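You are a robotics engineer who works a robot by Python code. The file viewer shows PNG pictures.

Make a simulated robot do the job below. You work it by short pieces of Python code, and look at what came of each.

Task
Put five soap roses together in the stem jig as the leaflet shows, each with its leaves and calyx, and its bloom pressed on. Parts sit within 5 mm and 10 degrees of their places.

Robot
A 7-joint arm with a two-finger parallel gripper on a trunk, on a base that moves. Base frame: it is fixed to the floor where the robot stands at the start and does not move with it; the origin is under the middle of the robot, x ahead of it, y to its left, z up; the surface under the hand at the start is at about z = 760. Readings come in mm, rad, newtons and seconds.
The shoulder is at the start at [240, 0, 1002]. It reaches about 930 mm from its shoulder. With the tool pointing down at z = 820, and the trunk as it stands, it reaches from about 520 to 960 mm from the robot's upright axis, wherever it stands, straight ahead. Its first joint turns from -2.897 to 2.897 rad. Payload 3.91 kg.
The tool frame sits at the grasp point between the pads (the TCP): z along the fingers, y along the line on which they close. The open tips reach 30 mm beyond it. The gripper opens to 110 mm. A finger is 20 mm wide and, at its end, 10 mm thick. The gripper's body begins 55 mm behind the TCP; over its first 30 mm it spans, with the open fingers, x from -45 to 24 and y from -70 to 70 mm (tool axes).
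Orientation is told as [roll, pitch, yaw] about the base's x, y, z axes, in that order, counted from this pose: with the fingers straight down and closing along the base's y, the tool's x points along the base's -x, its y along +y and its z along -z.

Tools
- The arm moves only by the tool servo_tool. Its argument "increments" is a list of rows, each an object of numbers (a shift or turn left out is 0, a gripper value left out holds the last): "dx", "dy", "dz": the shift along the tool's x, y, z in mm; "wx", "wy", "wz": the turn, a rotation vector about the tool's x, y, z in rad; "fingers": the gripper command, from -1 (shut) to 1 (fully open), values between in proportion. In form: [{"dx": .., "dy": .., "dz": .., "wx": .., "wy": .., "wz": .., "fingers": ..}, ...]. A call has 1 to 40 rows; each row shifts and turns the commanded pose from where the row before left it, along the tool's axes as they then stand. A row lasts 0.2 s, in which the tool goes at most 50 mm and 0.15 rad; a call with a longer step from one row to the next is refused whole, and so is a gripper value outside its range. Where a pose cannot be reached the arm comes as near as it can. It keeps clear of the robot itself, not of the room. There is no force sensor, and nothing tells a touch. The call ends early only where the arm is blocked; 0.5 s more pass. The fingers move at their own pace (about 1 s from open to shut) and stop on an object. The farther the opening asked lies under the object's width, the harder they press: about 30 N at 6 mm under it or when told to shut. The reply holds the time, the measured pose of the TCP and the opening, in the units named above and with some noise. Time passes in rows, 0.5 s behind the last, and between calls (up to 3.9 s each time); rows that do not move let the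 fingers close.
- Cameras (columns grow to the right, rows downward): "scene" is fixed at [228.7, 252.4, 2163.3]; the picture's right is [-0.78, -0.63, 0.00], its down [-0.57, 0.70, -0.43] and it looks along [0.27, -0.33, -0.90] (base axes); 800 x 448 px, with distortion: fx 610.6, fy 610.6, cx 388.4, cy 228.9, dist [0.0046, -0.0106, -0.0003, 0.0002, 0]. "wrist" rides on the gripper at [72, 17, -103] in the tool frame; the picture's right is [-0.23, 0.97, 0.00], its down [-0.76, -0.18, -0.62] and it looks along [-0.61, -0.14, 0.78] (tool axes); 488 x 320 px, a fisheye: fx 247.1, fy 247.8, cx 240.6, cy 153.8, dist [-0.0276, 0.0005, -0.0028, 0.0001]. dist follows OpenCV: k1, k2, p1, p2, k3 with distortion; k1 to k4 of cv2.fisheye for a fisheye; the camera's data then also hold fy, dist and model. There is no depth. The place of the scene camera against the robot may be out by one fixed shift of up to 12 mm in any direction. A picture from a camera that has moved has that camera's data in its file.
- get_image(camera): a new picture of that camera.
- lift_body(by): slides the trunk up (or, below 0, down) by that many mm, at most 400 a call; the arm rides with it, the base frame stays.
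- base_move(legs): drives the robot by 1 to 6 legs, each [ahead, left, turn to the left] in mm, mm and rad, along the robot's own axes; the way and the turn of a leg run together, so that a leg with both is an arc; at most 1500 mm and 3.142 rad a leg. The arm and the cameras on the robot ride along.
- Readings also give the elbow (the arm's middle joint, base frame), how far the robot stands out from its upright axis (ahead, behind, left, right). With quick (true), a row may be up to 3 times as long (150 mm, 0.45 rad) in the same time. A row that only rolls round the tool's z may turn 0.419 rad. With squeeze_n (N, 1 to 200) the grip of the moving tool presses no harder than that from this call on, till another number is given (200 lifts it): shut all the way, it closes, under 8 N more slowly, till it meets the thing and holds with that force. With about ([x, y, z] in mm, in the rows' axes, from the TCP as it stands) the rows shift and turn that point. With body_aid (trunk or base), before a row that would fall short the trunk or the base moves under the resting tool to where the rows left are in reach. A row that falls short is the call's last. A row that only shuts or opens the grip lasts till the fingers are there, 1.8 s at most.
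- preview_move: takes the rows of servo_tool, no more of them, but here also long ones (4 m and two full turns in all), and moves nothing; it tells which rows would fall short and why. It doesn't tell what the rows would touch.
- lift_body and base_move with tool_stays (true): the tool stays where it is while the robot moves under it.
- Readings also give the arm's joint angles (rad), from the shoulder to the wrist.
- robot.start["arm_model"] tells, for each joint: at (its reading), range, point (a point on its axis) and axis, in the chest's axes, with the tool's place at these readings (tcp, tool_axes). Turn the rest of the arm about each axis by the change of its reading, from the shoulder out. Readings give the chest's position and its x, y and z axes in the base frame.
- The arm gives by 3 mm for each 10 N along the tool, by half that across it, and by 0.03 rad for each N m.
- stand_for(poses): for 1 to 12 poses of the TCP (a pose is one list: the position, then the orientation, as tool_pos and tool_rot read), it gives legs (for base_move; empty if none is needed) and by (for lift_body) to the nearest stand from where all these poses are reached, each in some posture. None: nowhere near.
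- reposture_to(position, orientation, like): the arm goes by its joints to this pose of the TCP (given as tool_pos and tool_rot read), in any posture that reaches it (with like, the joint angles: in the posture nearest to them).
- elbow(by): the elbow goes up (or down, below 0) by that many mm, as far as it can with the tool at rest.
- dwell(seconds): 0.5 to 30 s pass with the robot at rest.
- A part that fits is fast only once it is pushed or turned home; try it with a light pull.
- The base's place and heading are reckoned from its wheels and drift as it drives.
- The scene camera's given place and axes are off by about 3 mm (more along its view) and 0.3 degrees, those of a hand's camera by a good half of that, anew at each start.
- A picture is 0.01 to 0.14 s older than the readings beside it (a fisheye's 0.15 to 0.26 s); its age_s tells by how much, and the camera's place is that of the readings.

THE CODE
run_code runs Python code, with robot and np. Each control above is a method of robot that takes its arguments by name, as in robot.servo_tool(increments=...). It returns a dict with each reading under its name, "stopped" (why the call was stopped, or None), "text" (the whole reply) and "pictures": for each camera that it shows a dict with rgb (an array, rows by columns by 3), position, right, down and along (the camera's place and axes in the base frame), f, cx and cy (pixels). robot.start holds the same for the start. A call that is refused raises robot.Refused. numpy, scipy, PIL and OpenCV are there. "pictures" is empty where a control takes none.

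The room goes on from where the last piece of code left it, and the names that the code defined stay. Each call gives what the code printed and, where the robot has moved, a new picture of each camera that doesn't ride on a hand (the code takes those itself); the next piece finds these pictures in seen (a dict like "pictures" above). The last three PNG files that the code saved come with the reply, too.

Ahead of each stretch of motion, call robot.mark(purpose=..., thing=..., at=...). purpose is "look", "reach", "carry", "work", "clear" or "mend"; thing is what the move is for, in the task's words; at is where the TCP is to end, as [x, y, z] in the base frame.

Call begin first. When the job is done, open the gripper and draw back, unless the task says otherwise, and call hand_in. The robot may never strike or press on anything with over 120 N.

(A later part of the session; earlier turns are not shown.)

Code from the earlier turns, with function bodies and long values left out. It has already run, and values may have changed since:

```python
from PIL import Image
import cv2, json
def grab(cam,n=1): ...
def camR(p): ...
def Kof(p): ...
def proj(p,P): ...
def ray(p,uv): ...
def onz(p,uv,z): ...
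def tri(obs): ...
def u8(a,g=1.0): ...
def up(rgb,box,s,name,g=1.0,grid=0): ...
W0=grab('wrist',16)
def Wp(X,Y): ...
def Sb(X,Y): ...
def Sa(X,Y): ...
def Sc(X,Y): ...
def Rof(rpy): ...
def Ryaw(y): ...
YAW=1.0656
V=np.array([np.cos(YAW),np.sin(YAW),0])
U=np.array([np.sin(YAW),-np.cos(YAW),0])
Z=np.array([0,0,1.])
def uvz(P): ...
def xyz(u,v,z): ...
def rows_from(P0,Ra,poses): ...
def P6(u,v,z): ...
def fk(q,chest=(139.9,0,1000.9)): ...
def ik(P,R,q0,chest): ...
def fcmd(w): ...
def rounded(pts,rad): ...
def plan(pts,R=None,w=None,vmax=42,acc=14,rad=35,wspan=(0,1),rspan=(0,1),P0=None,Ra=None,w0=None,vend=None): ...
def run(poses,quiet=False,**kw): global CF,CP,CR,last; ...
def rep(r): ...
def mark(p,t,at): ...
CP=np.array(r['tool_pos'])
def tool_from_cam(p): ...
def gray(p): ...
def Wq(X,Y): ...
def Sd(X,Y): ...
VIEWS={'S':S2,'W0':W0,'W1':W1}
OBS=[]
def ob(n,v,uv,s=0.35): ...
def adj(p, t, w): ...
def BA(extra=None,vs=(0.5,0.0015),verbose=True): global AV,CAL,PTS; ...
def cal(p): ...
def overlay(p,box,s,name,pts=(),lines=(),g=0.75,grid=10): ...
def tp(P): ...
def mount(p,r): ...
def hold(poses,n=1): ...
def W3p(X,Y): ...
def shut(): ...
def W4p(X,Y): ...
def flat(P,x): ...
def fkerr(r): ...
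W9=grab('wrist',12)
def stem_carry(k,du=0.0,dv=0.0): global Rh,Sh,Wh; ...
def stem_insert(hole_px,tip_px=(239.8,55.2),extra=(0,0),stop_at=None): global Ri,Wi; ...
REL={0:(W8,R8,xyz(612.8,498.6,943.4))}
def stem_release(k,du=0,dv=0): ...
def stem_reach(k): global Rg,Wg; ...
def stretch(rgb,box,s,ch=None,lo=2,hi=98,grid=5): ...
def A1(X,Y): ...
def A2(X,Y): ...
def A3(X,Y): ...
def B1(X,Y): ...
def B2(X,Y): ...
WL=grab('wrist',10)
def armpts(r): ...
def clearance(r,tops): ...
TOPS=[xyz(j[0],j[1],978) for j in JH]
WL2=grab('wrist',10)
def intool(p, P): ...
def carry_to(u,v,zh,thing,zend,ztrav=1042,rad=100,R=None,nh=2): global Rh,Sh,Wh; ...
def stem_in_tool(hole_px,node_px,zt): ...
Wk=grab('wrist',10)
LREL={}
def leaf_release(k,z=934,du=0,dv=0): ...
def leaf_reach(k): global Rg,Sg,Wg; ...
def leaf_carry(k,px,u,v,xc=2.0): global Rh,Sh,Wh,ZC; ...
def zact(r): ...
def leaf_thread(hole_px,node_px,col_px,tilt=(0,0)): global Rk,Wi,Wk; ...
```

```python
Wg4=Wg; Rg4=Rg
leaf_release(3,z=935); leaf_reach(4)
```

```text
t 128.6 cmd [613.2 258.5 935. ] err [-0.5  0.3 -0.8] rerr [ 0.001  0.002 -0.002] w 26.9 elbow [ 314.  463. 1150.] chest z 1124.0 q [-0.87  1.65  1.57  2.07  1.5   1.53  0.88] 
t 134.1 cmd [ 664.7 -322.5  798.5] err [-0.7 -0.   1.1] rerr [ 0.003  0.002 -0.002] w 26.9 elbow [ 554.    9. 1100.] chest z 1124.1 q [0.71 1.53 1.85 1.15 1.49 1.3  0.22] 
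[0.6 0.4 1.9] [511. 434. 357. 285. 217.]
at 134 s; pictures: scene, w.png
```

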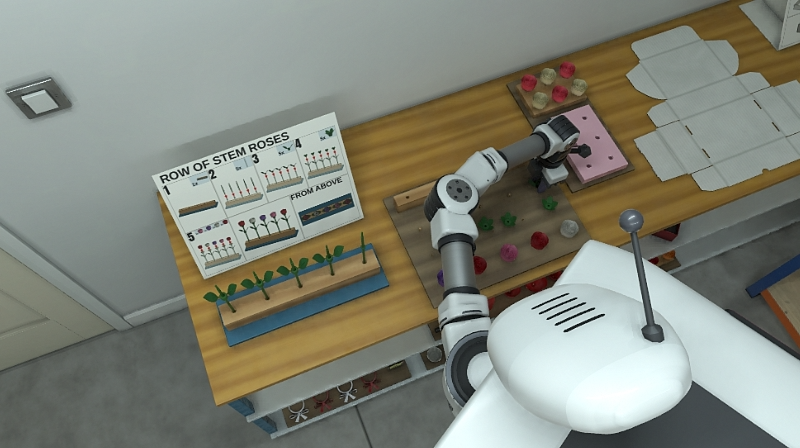

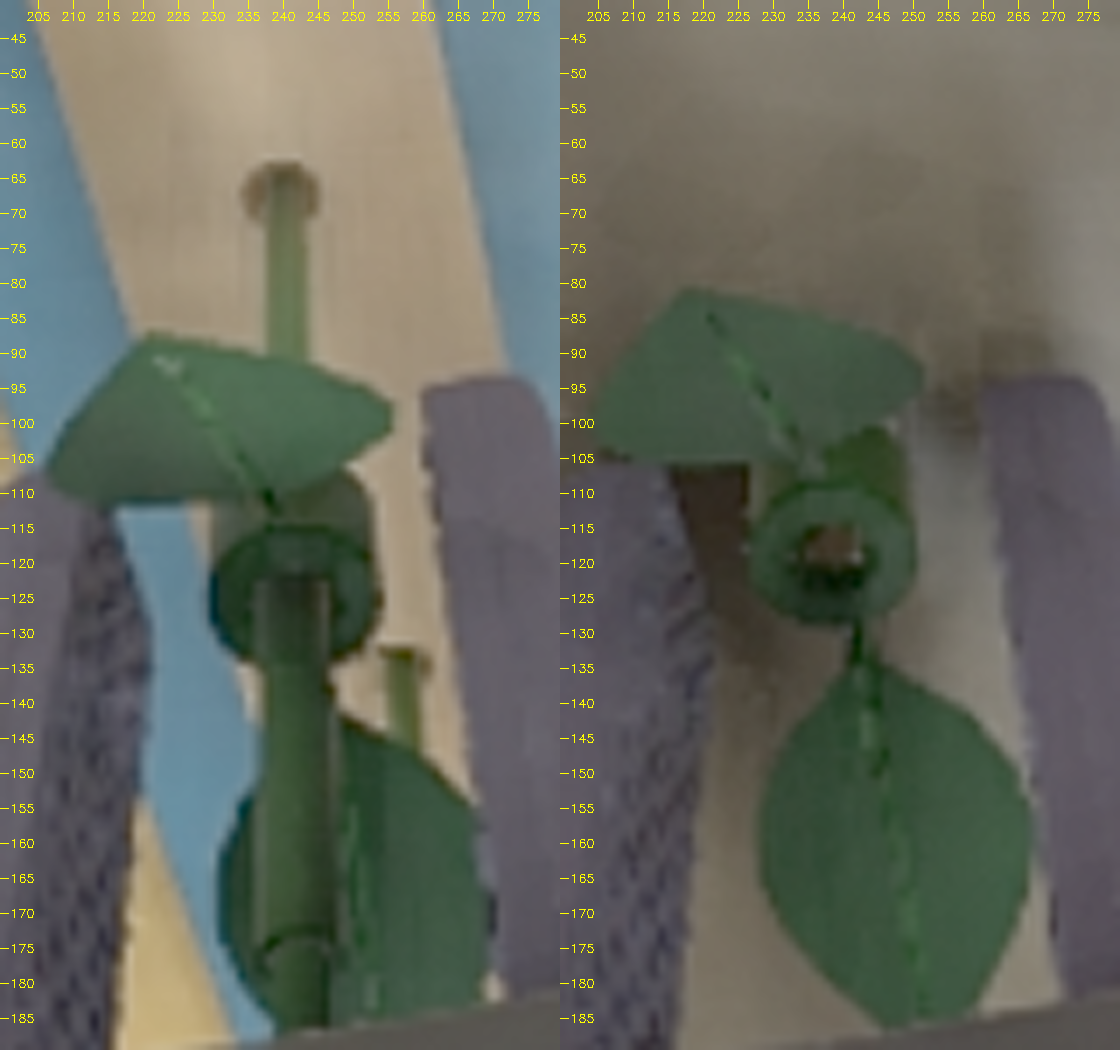

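```python
Wg5L=Wg; Rg5L=Rg; S4leaves=Sg
leaf_carry(4,(238.4,118.8),614.3,178.5)
```

```text
collar [ 3.7  0.4 20.3]
t 140.0 cmd [ 614.3  178.5 1019. ] err [-2.   1.8  0.2] rerr [ 0.001  0.002 -0.002] w 13.2 elbow [ 359.  437. 1207.] chest z 1124.1 q [-0.73  1.78  1.41  2.1   1.31  1.6   0.69] 
[-1.4  1.   1.4]
at 140 s; pictures: scene, w.png
```

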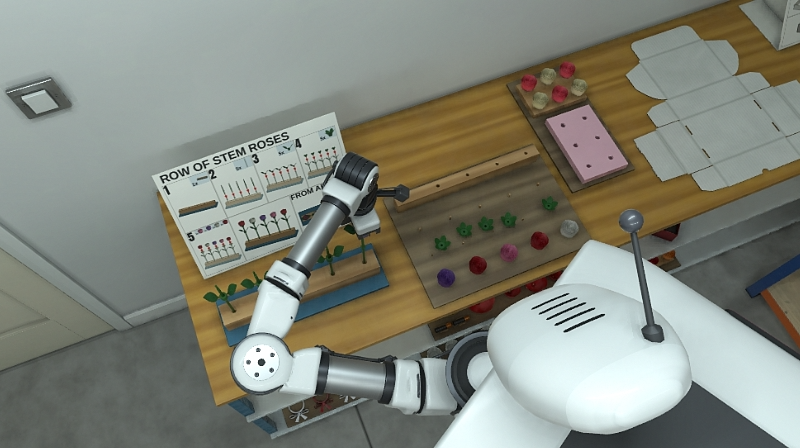

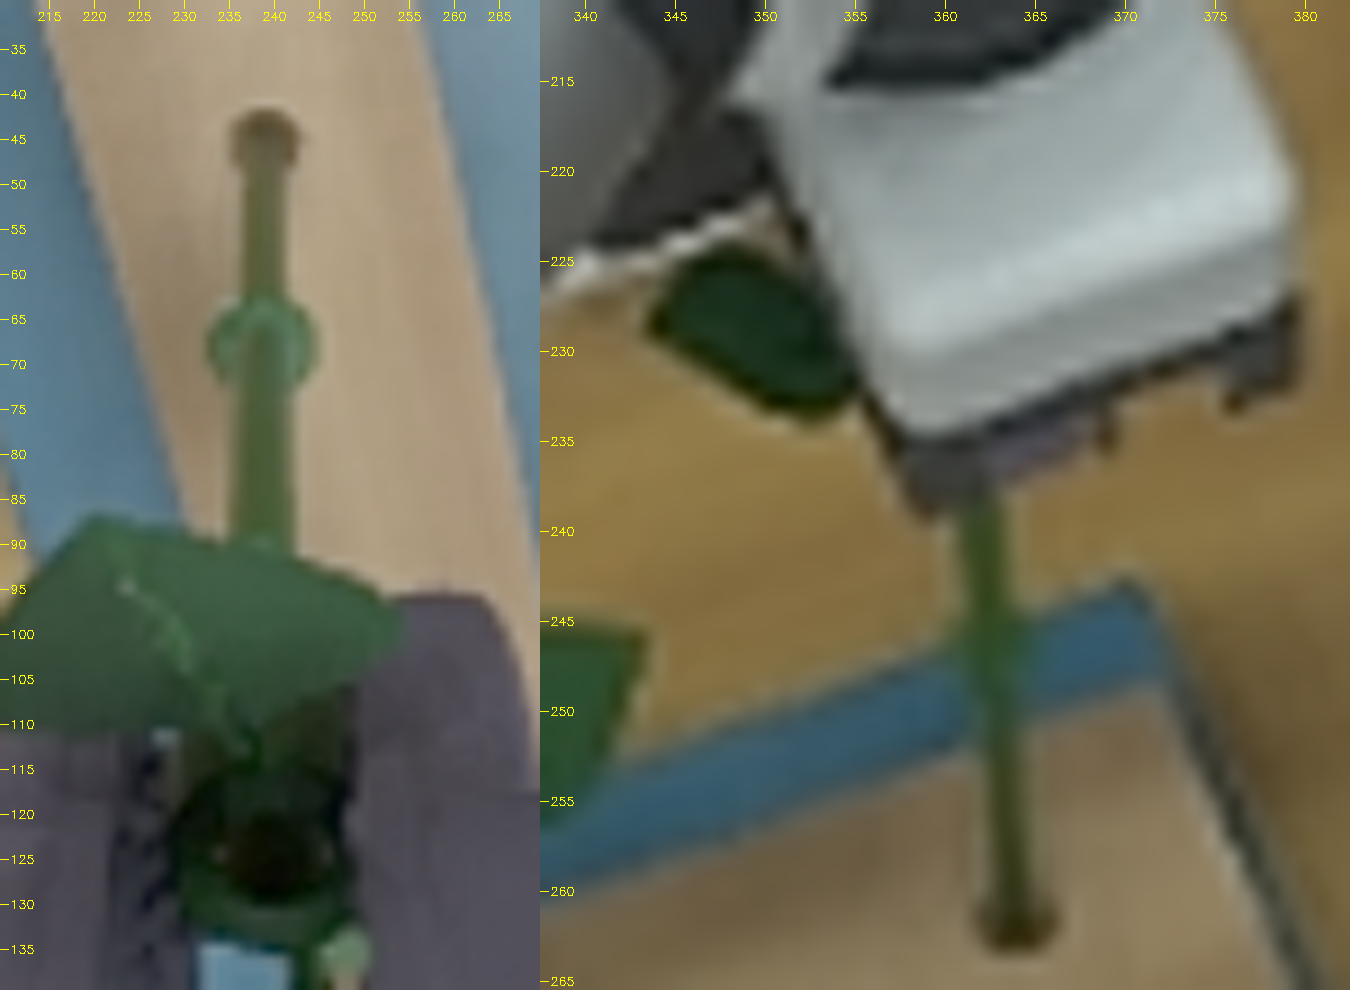

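```python
leaf_thread((238.9,45.6),(238.7,68),(239.5,124.8))
```

```text
hole [  2.7  -0.7 209.8] node [  2.   -0.5 118.8] collar [-0.4  0.  20.3] d [ 2.2 -0.4]
t 141.4 cmd [614.7 176.3 998. ] err [-0.   0.8 -0.2] rerr [ 0.001  0.002 -0.002] w 13.2 elbow [ 364.  437. 1196.] chest z 1124.1 q [-0.72  1.76  1.45  2.11  1.35  1.57  0.68] 
[0.1 0.  1.5]
t 143.3 cmd [614.7 176.3 931.8] err [-0.6 -0.2  5.7] rerr [ 0.003 -0.    -0.002] w 13.2 elbow [ 366.  438. 1164.] chest z 1124.0 q [-0.71  1.69  1.59  2.14  1.48  1.49  0.65] 
[-1.6  0.8  4.7]
at 143 s; pictures: scene, w.png
```

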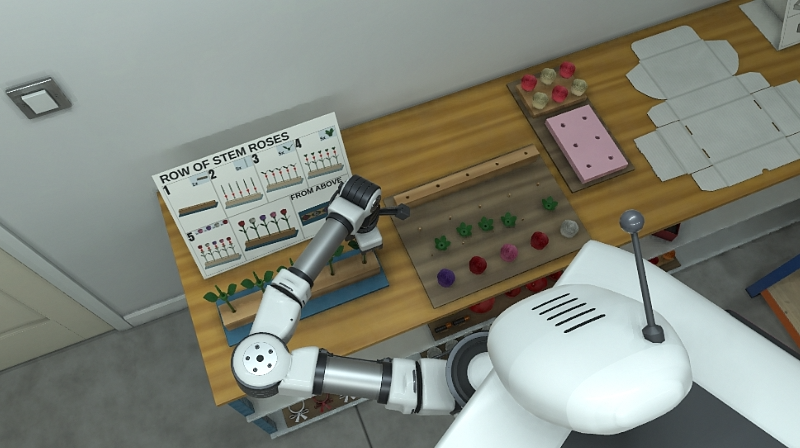

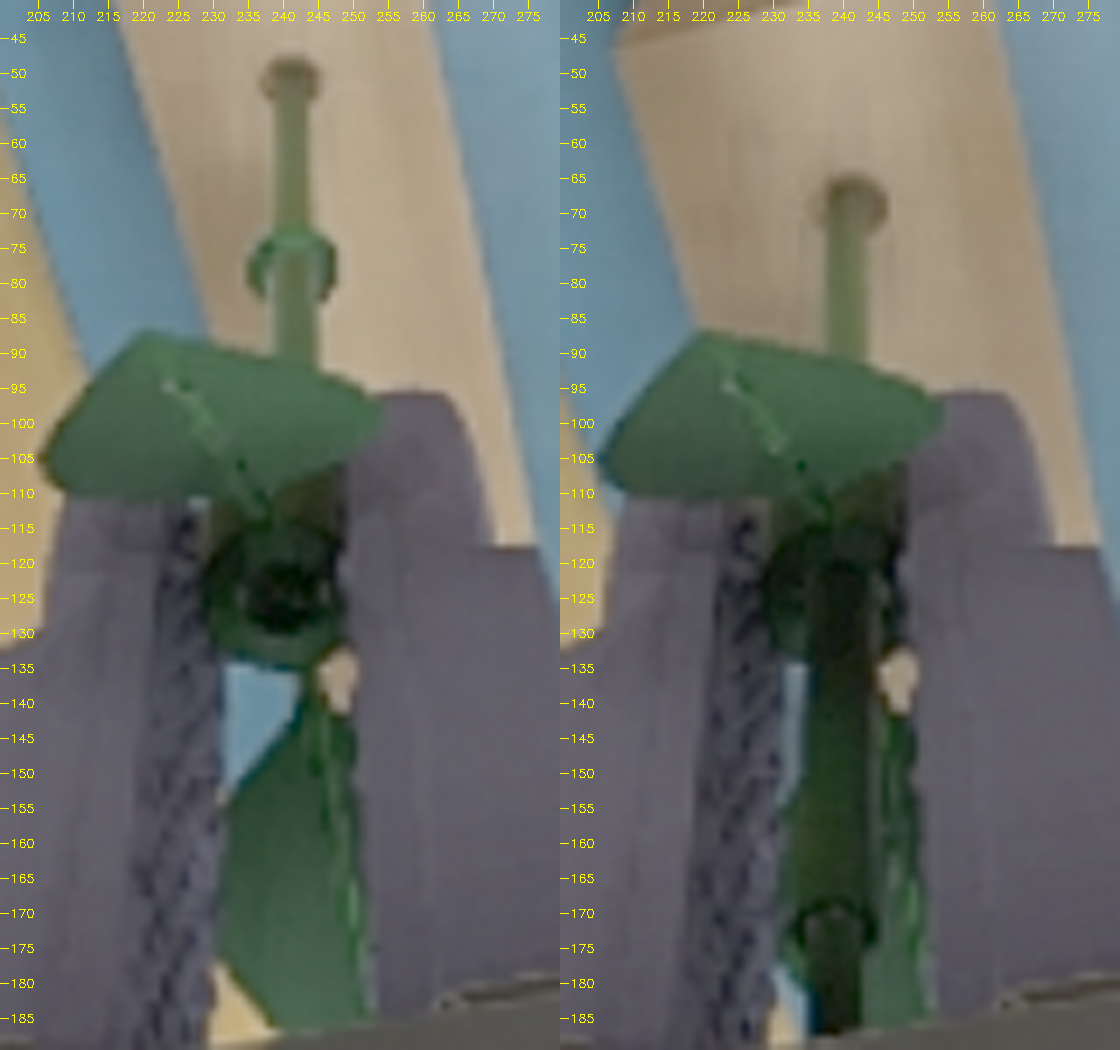

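```python
ims=[]
for p,k in ((WL,'cal1'),(WL2,'cal1'),(W9,'cal1'),(Wg4,'cal4'),(Wg5L,'cal5'),(W0,'cal1')):
    uv=proj(cal(p),PTS[k]).round().astype(int); print(uv)
    x0=int(np.clip(uv[0]-40,0,488-95)); y0=max(uv[1]-42,0); ims.append(up(p['rgb'],(x0,y0,x0+95,y0+95),5,None,g=0.6,grid=10))
Image.fromarray(np.vstack([np.hstack(ims[:3]),np.hstack(ims[3:])])).save('w.png')
up(Wg4['rgb'],(200,0,488,200),5,'a.png',g=.6,grid=10);
```

```text
[319  36]
[335  47]
[361  77]
[348 147]
[347 106]
[305 101]
at 143 s; pictures: w.png, a.png
```

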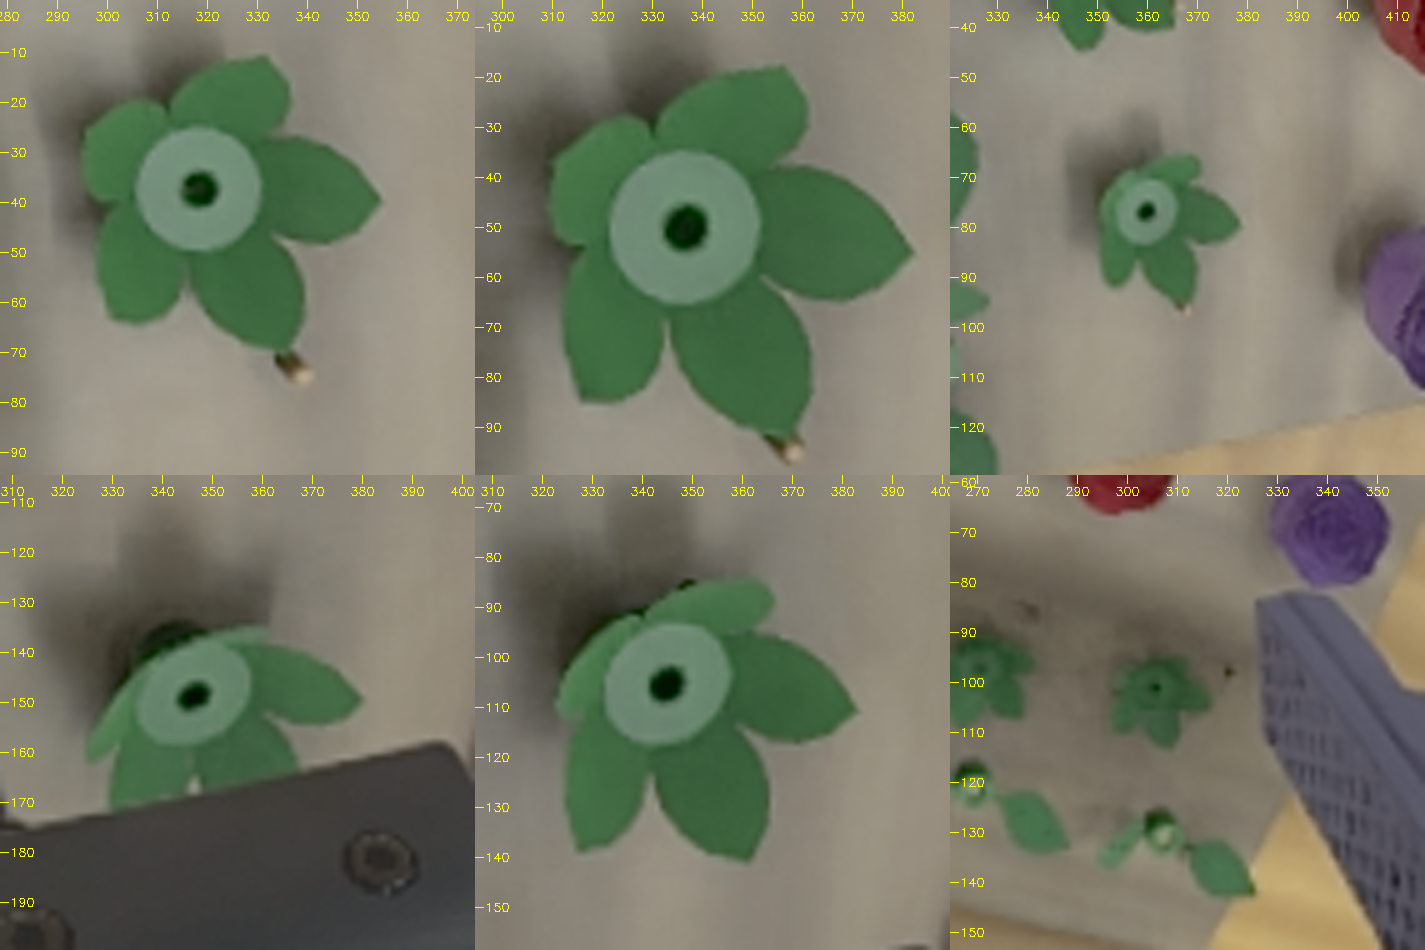

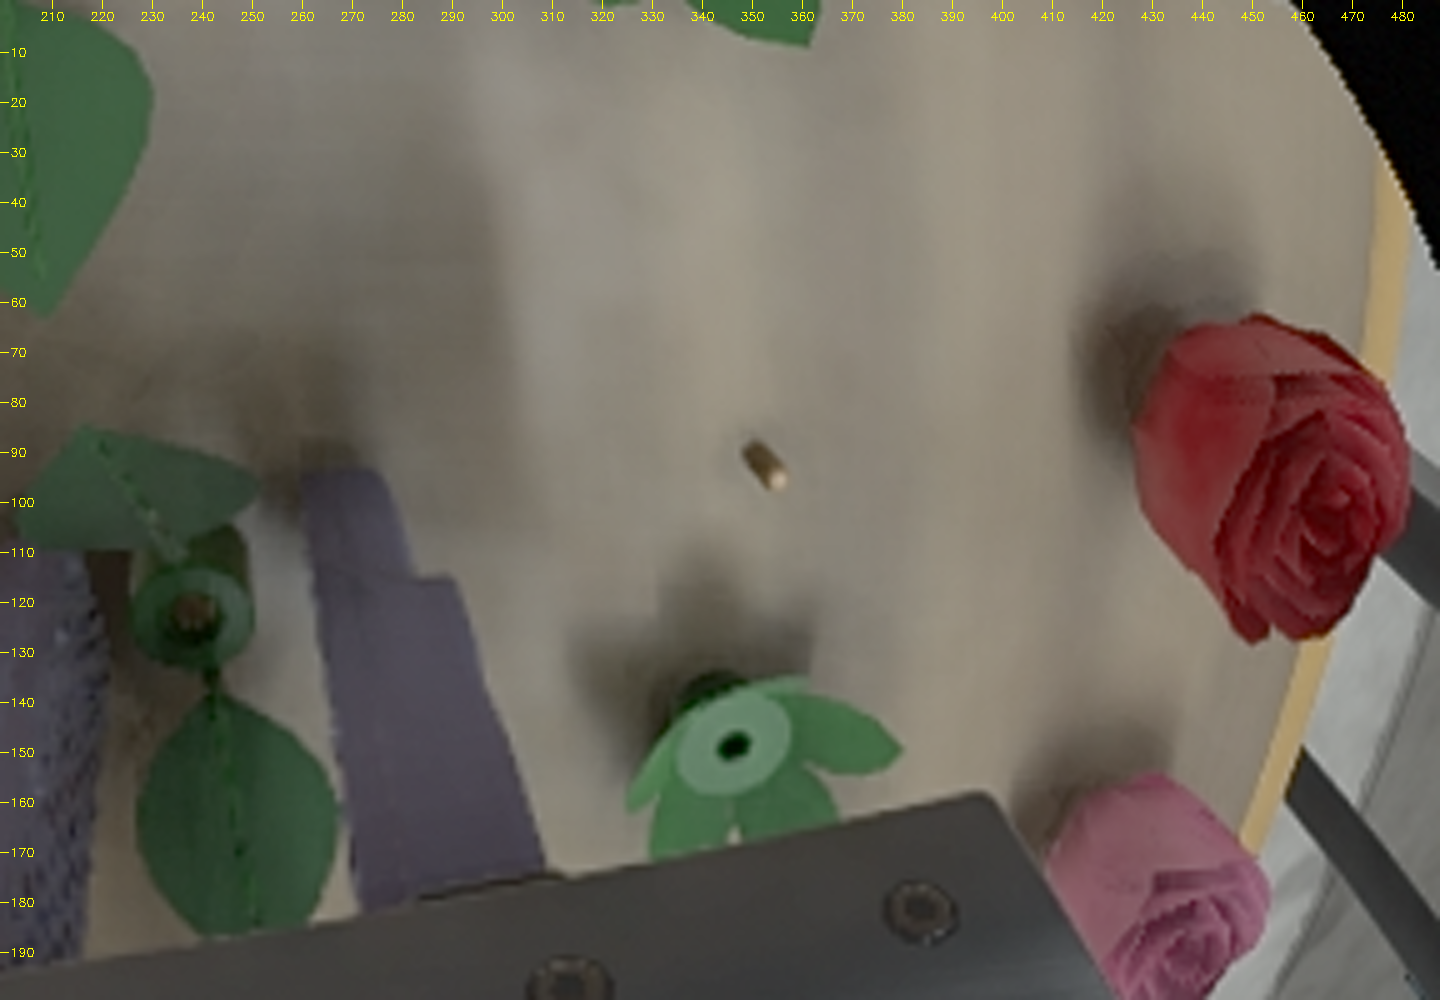

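```python
def G(i,X,Y):
    org=[(279,0),(295,5),(321,35),(308,105),(307,64),(265,59)][i]
    return (org[0]+(X-475*(i%3))/5-.5, org[1]+(Y-475*(i//3))/5-.5)
ob('s1a','WL',G(0,382,200)); ob('s1a','WL2',G(1,915,252)); ob('s1a','W9',G(2,1241,223)); ob('s1a','W0',Wp(1000,570),.7)
ob('s1b','WL',G(0,287,352),.5); ob('s1b','WL2',G(1,790,437),.5); ob('s1b','W9',G(2,1187,309),.5); ob('s1b','W0',Wp(1036,524),.7)
OBS[:]=[o for o in OBS if not(o[0] in('s1a','s1b') and o[1]=='W0')]
ob('s1c','WL',G(0,108,320),.5); ob('s1c','WL2',G(1,581,402),.5); ob('s1c','W9',G(2,1110,287),.6)
ob('s1e','WL',G(0,267,56),.5); ob('s1e','WL2',G(1,785,66),.5); ob('s1e','W9',G(2,1197,156),.6)
VIEWS['Wg4']=Wg4; VIEWS['Wg5L']=Wg5L
ob('cal4','Wg4',G(3,194,696),.3); ob('lf4','Wg4',(238,122.8),.4); ob('cal5','Wg5L',G(4,667,683),.3); ob('lf5','Wg5L',(238.4,118),.4)
ob('s5a','Wg5L',G(4,859,712)); ob('s5a','Wg4',(361.5,9)); ob('s5b','Wg5L',G(4,751,862))
OBS[:]=[o for o in OBS if not(o[0]=='s5a' and o[1]=='Wg4')]; ob('s5b','Wg4',(361.5,9)); ob('s5b','Wg5',B2(1050,360),.5)
BA(extra=flat,vs=(0.8,0.002),verbose=False)
for k in ['cal1','cal2','cal3','cal4','cal5','s1a','s1b','s1c','s1e','s5b','lf1','lf4','lf5','peg1','matNL','jh1']: print(k,uvz(PTS[k]).round(1),{o[1]:tuple((proj(AV[o[1]],PTS[k])-o[2]).round(1).tolist()) for o in OBS if o[0]==k})
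for k in ['s1a','s1b','s1c','s1e']:
    d=uvz(PTS[k]-PTS['cal1']); print(k,np.hypot(d[0],d[1]).round(1),np.degrees(np.arctan2(d[1],d[0])).round(0),d[2].round(1))
def ortho(p,c,half,z,s=8,g=.6):
    n=int(2*half*s); a=(np.arange(n)+.5)/s-half
    vv,uu=np.meshgrid(c[1]-a,c[0]-a)   # right = -v, up = +u
    P=uu[...,None]*U+vv[...,None]*V+z*Z; m=proj(p,P).astype(np.float32)
    return cv2.remap(u8(p['rgb'],g),m[...,0],m[...,1],cv2.INTER_CUBIC)
zt=np.mean([PTS[k][2] for k in ['s1a','s1b','s1c','s1e']])
rows=[]
for p in (AV['W0'],adj(Sh,CAL[:3],CAL[3:6]/1000)):
    ims=[]
    for k in range(5):
        c=uvz(PTS['cal%d'%(k+1)]); im=ortho(p,c,32,zt,s=5); cv2.circle(im,(160,160),int(18.5*5),(255,0,0),1); cv2.drawMarker(im,(160,160),(255,255,0),0,320,1); ims.append(im)
    rows.append(np.hstack(ims))
Image.fromarray(np.vstack(rows)).save('w.png')
```

```text
cal1 [599.7 -18.7 774.6] {'W0': (-0.7, 0.0), 'S': (0.2, 0.2), 'W1': (-0.2, -0.0), 'W9': (-0.0, 0.1), 'WL': (0.1, 0.0), 'WL2': (-0.0, 0.0)}
cal2 [612.1 -85.5 775. ] {'W0': (-0.0, -0.1), 'S': (-0.0, -0.1), 'W9': (0.0, 0.0)}
cal3 [ 605.8 -142.   775.3] {'W0': (-0.0, 0.1), 'S': (0.0, 0.1)}
cal4 [ 596.  -200.3  773.9] {'W0': (-0.2, -0.3), 'S': (-0.2, -0.1), 'Wg5': (-0.2, -0.1), 'Wg4': (0.1, 0.1)}
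cal5 [ 597.9 -316.9  774.6] {'W0': (0.1, -0.2), 'S': (-0.0, -0.2), 'Wg5': (-0.3, -0.3), 'Wg5L': (0.1, 0.1)}
s1a [577.8 -18.  787.4] {'WL': (0.2, -0.0), 'WL2': (-0.3, -0.1), 'W9': (0.3, 0.3)}
s1b [593.6   1.8 788. ] {'WL': (-0.0, 0.1), 'WL2': (-0.1, 0.3), 'W9': (0.3, -1.0)}
s1c [618.2  -8.2 792.8] {'WL': (0.3, -0.3), 'WL2': (-0.2, 0.1), 'W9': (-0.2, 0.4)}
s1e [592.9 -38.9 789.8] {'WL': (-0.2, -0.1), 'WL2': (0.2, 0.1), 'W9': (-0.3, -0.2)}
s5b [ 590.1 -296.1  787. ] {'Wg5L': (0.1, 0.0), 'Wg4': (-0.1, 0.0), 'Wg5': (-0.1, -0.0)}
lf1 [661.   13.9 776.2] {'W0': (0.3, 0.5), 'S': (0.1, -0.3), 'W1': (-0.2, -0.0), 'W3': (0.2, 0.2), 'W2': (-0.5, 0.1), 'W9': (-0.3, -0.1), 'WL': (0.2, -0.2)}
lf4 [ 664.7 -238.3  776.2] {'W0': (0.1, 0.2), 'S': (-0.2, -0.2), 'Wg5': (0.1, 0.3), 'Wg4': (0.0, -0.3)}
lf5 [ 665.4 -322.2  775.3] {'Wg5': (0.3, 0.2), 'S': (0.0, 0.1), 'Wg5L': (-0.2, -0.1)}
peg1 [585.5  13.1 771.2] {'WL': (-0.1, 0.1), 'WL2': (0.0, -0.1), 'W9': (0.4, -0.1), 'W1': (0.1, -0.0)}
matNL [459.5  61.  764.4] {'W0': (-0.3, -0.2), 'W1': (0.2, 0.3), 'S': (-0.2, -0.2)}
jh1 [612.7 501.2 811.6] {'S': (-0.2, -0.1), 'W4': (0.1, -0.2)}
s1a 21.9 178.0 12.8
s1b 21.4 107.0 13.4
s1c 21.3 29.0 18.2
s1e 21.3 -108.0 15.2
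at 143 s; pictures: w.png
```

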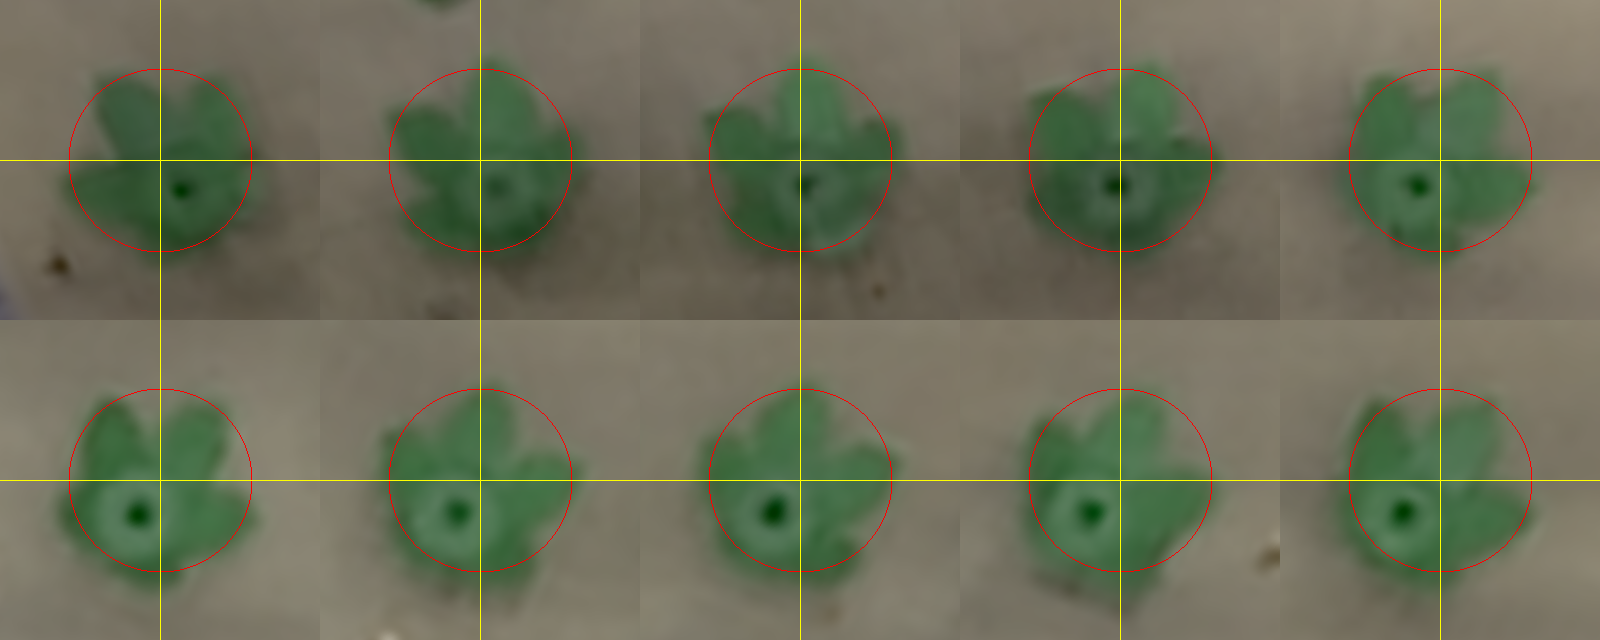

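```python
SV=AV['S']
# leaflet plane from its bottom edge and its scene corners
BL=onz(SV,(205,279),764); BR=onz(SV,(362,220),764); print(uvz(BL),uvz(BR))
def on_lean(uv,ang):
    e=(BR-BL)/np.linalg.norm(BR-BL); back=np.cross(Z,e); back*=np.sign(back@U); upv=np.cos(ang)*Z+np.sin(ang)*back; nrm=np.cross(e,upv)
    v=ray(SV,uv); return SV['position']+v*((BL-SV['position'])@nrm)/(v@nrm)
for a in (15,20,25,30,35):
    TL,TR=on_lean((152,176),np.radians(a)),on_lean((334.5,112),np.radians(a)); print(a,uvz(TL).round(),uvz(TR).round())
Image.fromarray(np.vstack([np.hstack([up(p['rgb'],(0,0,244,320),2.5,None,g=.8) for p in (Wh,Wk,REL[3][0])])])).save('w.png')
```

```text
[734.62263673 549.63790037 764.        ] [740.98067916 137.88102323 764.        ]
15 [ 826.  538. 1106.] [ 833.  149. 1110.]
20 [ 848.  544. 1076.] [ 856.  144. 1079.]
25 [ 867.  550. 1049.] [ 875.  139. 1052.]
30 [ 885.  554. 1024.] [ 893.  135. 1027.]
35 [ 901.  559. 1001.] [ 909.  131. 1004.]
at 143 s; pictures: w.png
```

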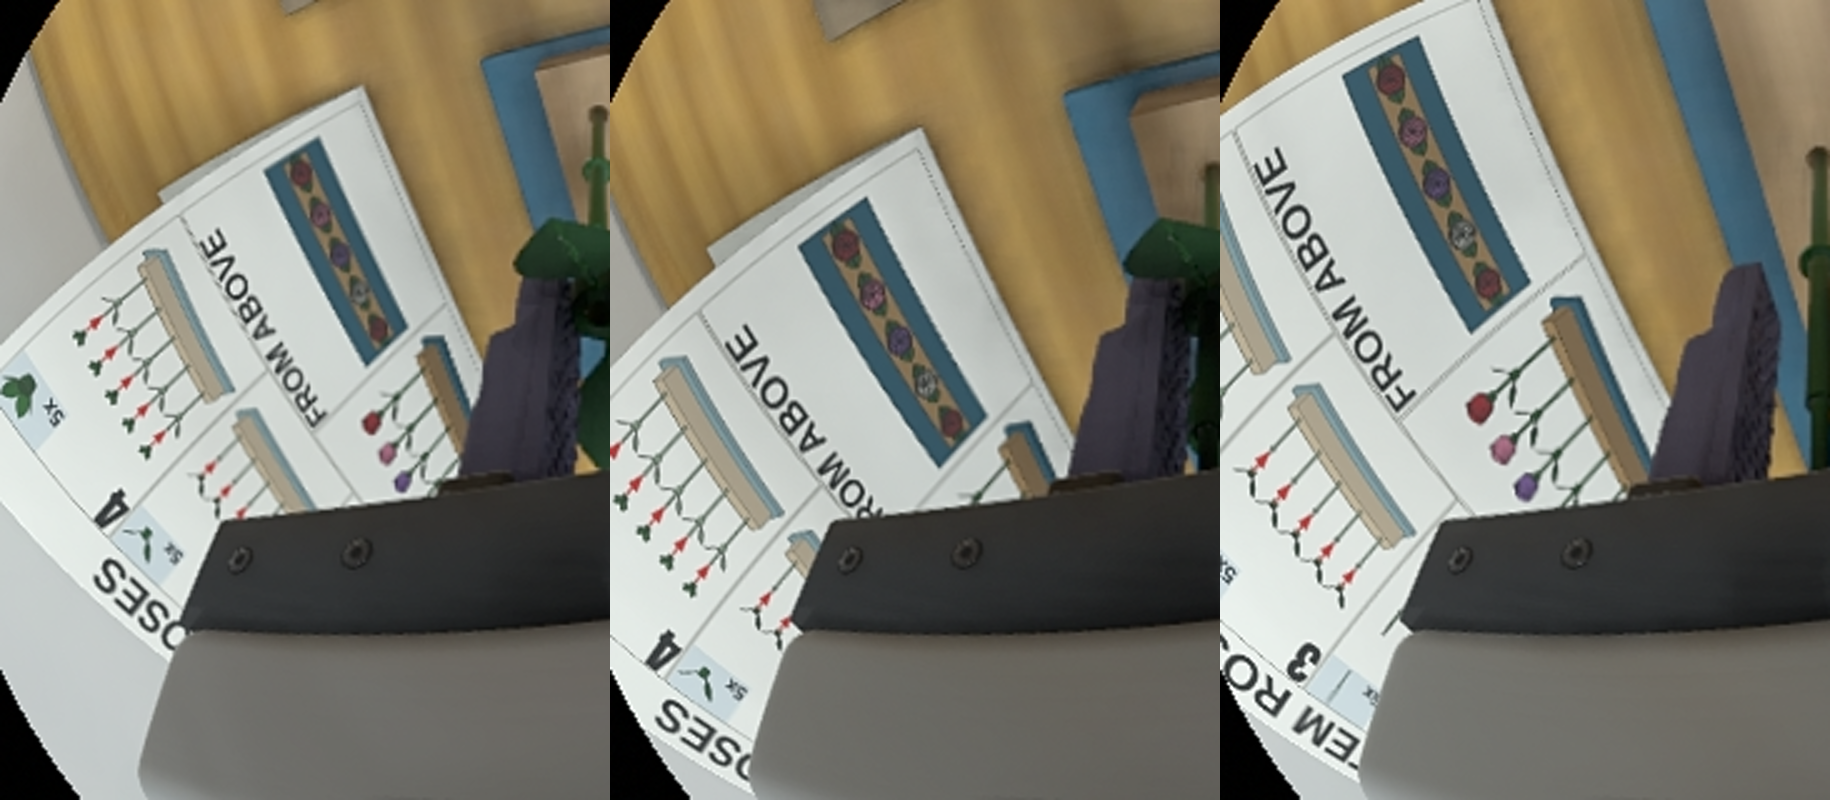

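```python
ang=np.radians(25); e=(BR-BL)/np.linalg.norm(BR-BL); back=np.cross(Z,e); back*=np.sign(back@U); upv=np.cos(ang)*Z+np.sin(ang)*back
def leaflet(p,a0,a1,b0,b1,s):
    aa,bb=np.meshgrid(np.arange(a0,a1,1/s),np.arange(b1,b0,-1/s)); P=BL+aa[...,None]*e+bb[...,None]*upv
    m=proj(cal(p),P).astype(np.float32); return cv2.remap(u8(p['rgb'],.8),m[...,0],m[...,1],cv2.INTER_LANCZOS4)
Image.fromarray(np.hstack([leaflet(Wh,290,415,160,300,7),leaflet(Wk,290,415,160,300,7)])).save('a.png')
Image.fromarray(np.vstack([leaflet(REL[3][0],250,415,35,100,9),leaflet(Wk,250,415,35,100,9)])).save('b.png')
Image.fromarray(np.hstack([leaflet(REL[2][0],100,270,10,150,5),leaflet(REL[3][0],100,270,10,150,5)])).save('c.png')
```

```text
at 143 s; pictures: a.png, b.png, c.png
```

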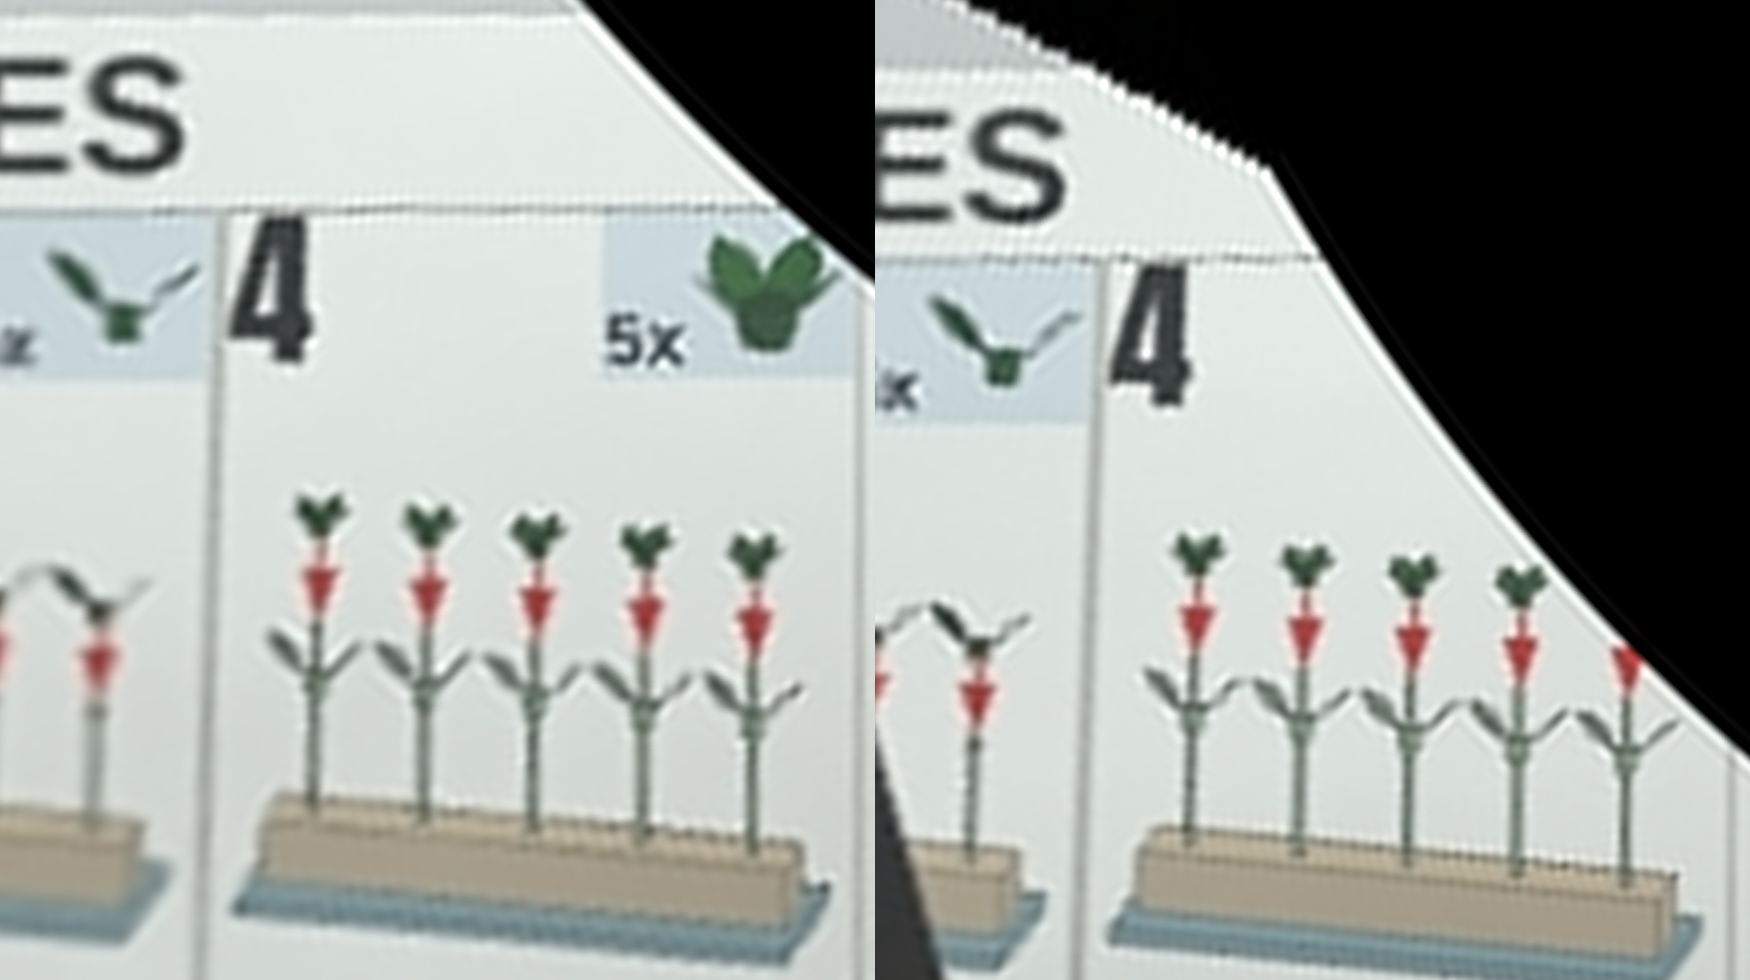

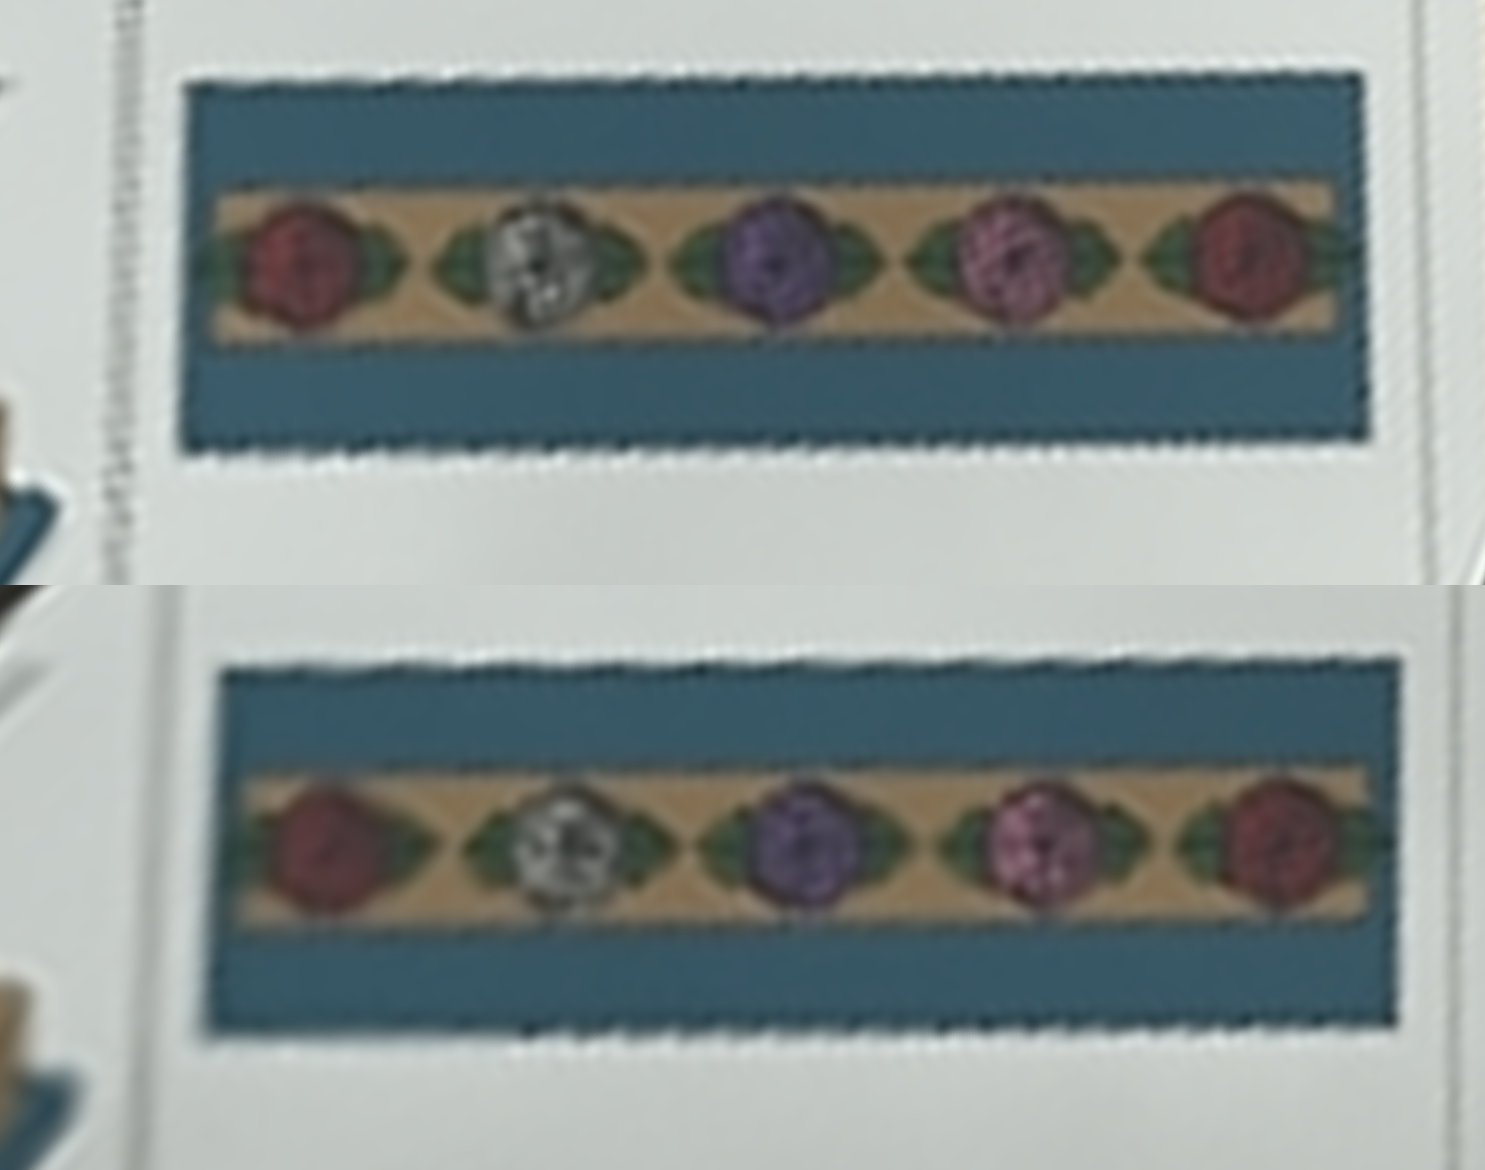

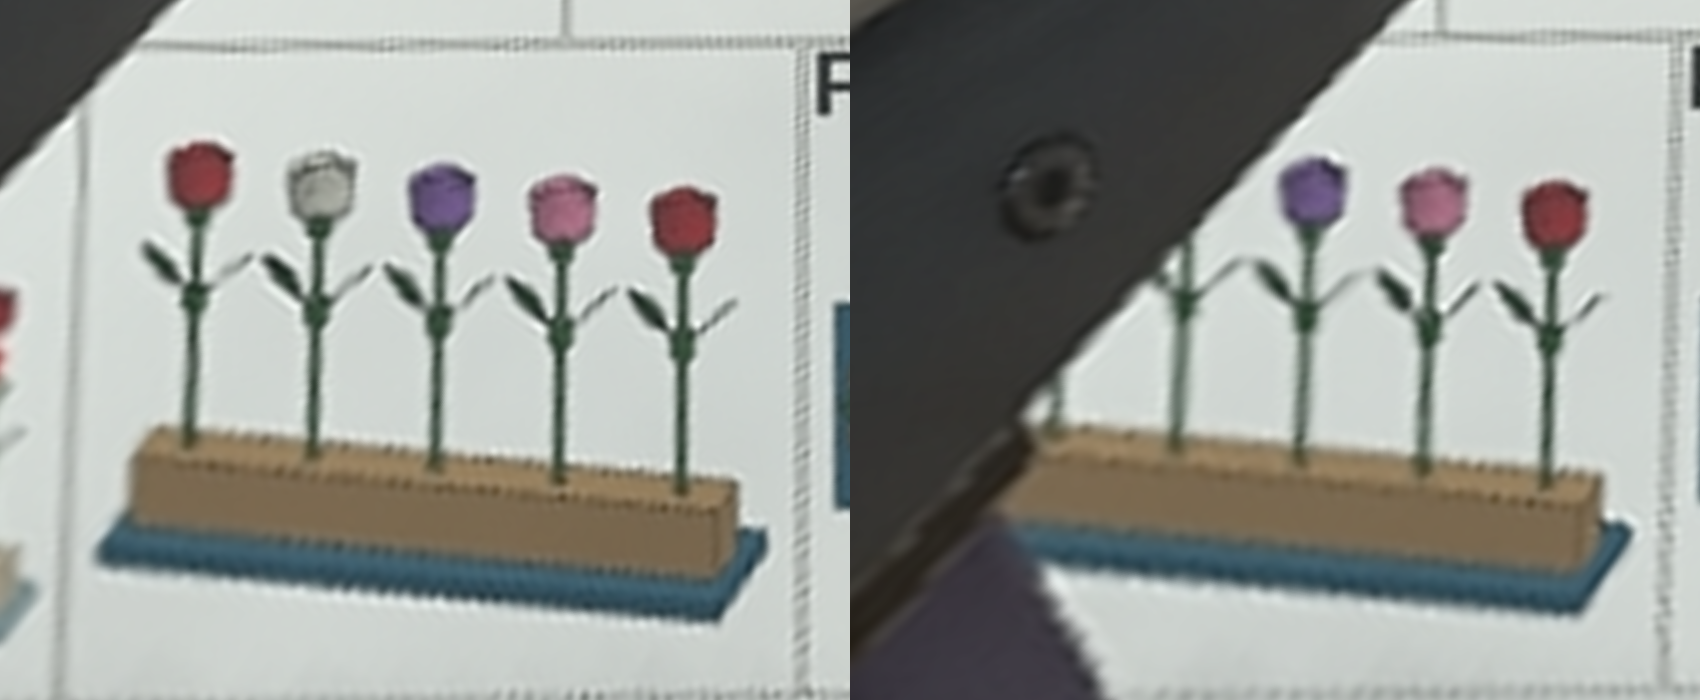

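```python
leaf_release(4,z=936,du=-0.7)
CALS=[uvz(PTS['cal%d'%(k+1)]) for k in range(5)]; CYAW=[-38,-6,-6,-18,-34]
def cal_reach(k,z=798.5,w=55,off=2.0):
    global Wg,Rg,Sg
    a=np.radians(CYAW[k]); R=Ryaw(YAW+a); c=uvz(CP)
    u,v=CALS[k][0]+off*np.cos(a)-.5,CALS[k][1]+off*np.sin(a)-.7
    P=xyz(u,v,z)-R@np.array([1.8,0,0])
    mark('reach','calyx',P); g=uvz(P)
    poses=plan([xyz(c[0],c[1],1034),xyz(g[0],g[1],1034),P],rad=[18,min(150,110-g[1])],vmax=46,acc=10,vend=6,R=R,rspan=(.25,.75),w=w,wspan=(.3,.6))
    Rg=run(hold(poses,1)); print(fkerr(Rg),clearance(Rg,TOPS))
    Wg=grab('wrist',10); Sg=grab('scene',12)
cal_reach(0)
Image.fromarray(np.hstack([up(LREL[4][0]['rgb'],(200,40,280,190),6,None,g=0.5,grid=5),up(Wg['rgb'],(160,40,320,190),6,None,g=0.5,grid=10)])).save('w.png')
```

```text
t 144.0 cmd [614.  176.3 936. ] err [-1.3  0.5  0.7] rerr [-0.001  0.002 -0.001] w 27.0 elbow [ 366.  438. 1164.] chest z 1124.0 q [-0.72  1.69  1.58  2.14  1.48  1.49  0.66] 
t 147.8 cmd [601.8 -19.2 798.5] err [-1.3 -0.2 -0.6] rerr [0.003 0.    0.002] w 55.0 elbow [ 510.  317. 1106.] chest z 1134.1 q [-0.17  1.52  1.9   2.05  1.77  1.31  0.82] 
[-1.6 -0.7  0.2] [248. 195. 161. 131. 101.]
at 148 s; pictures: scene, w.png
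```

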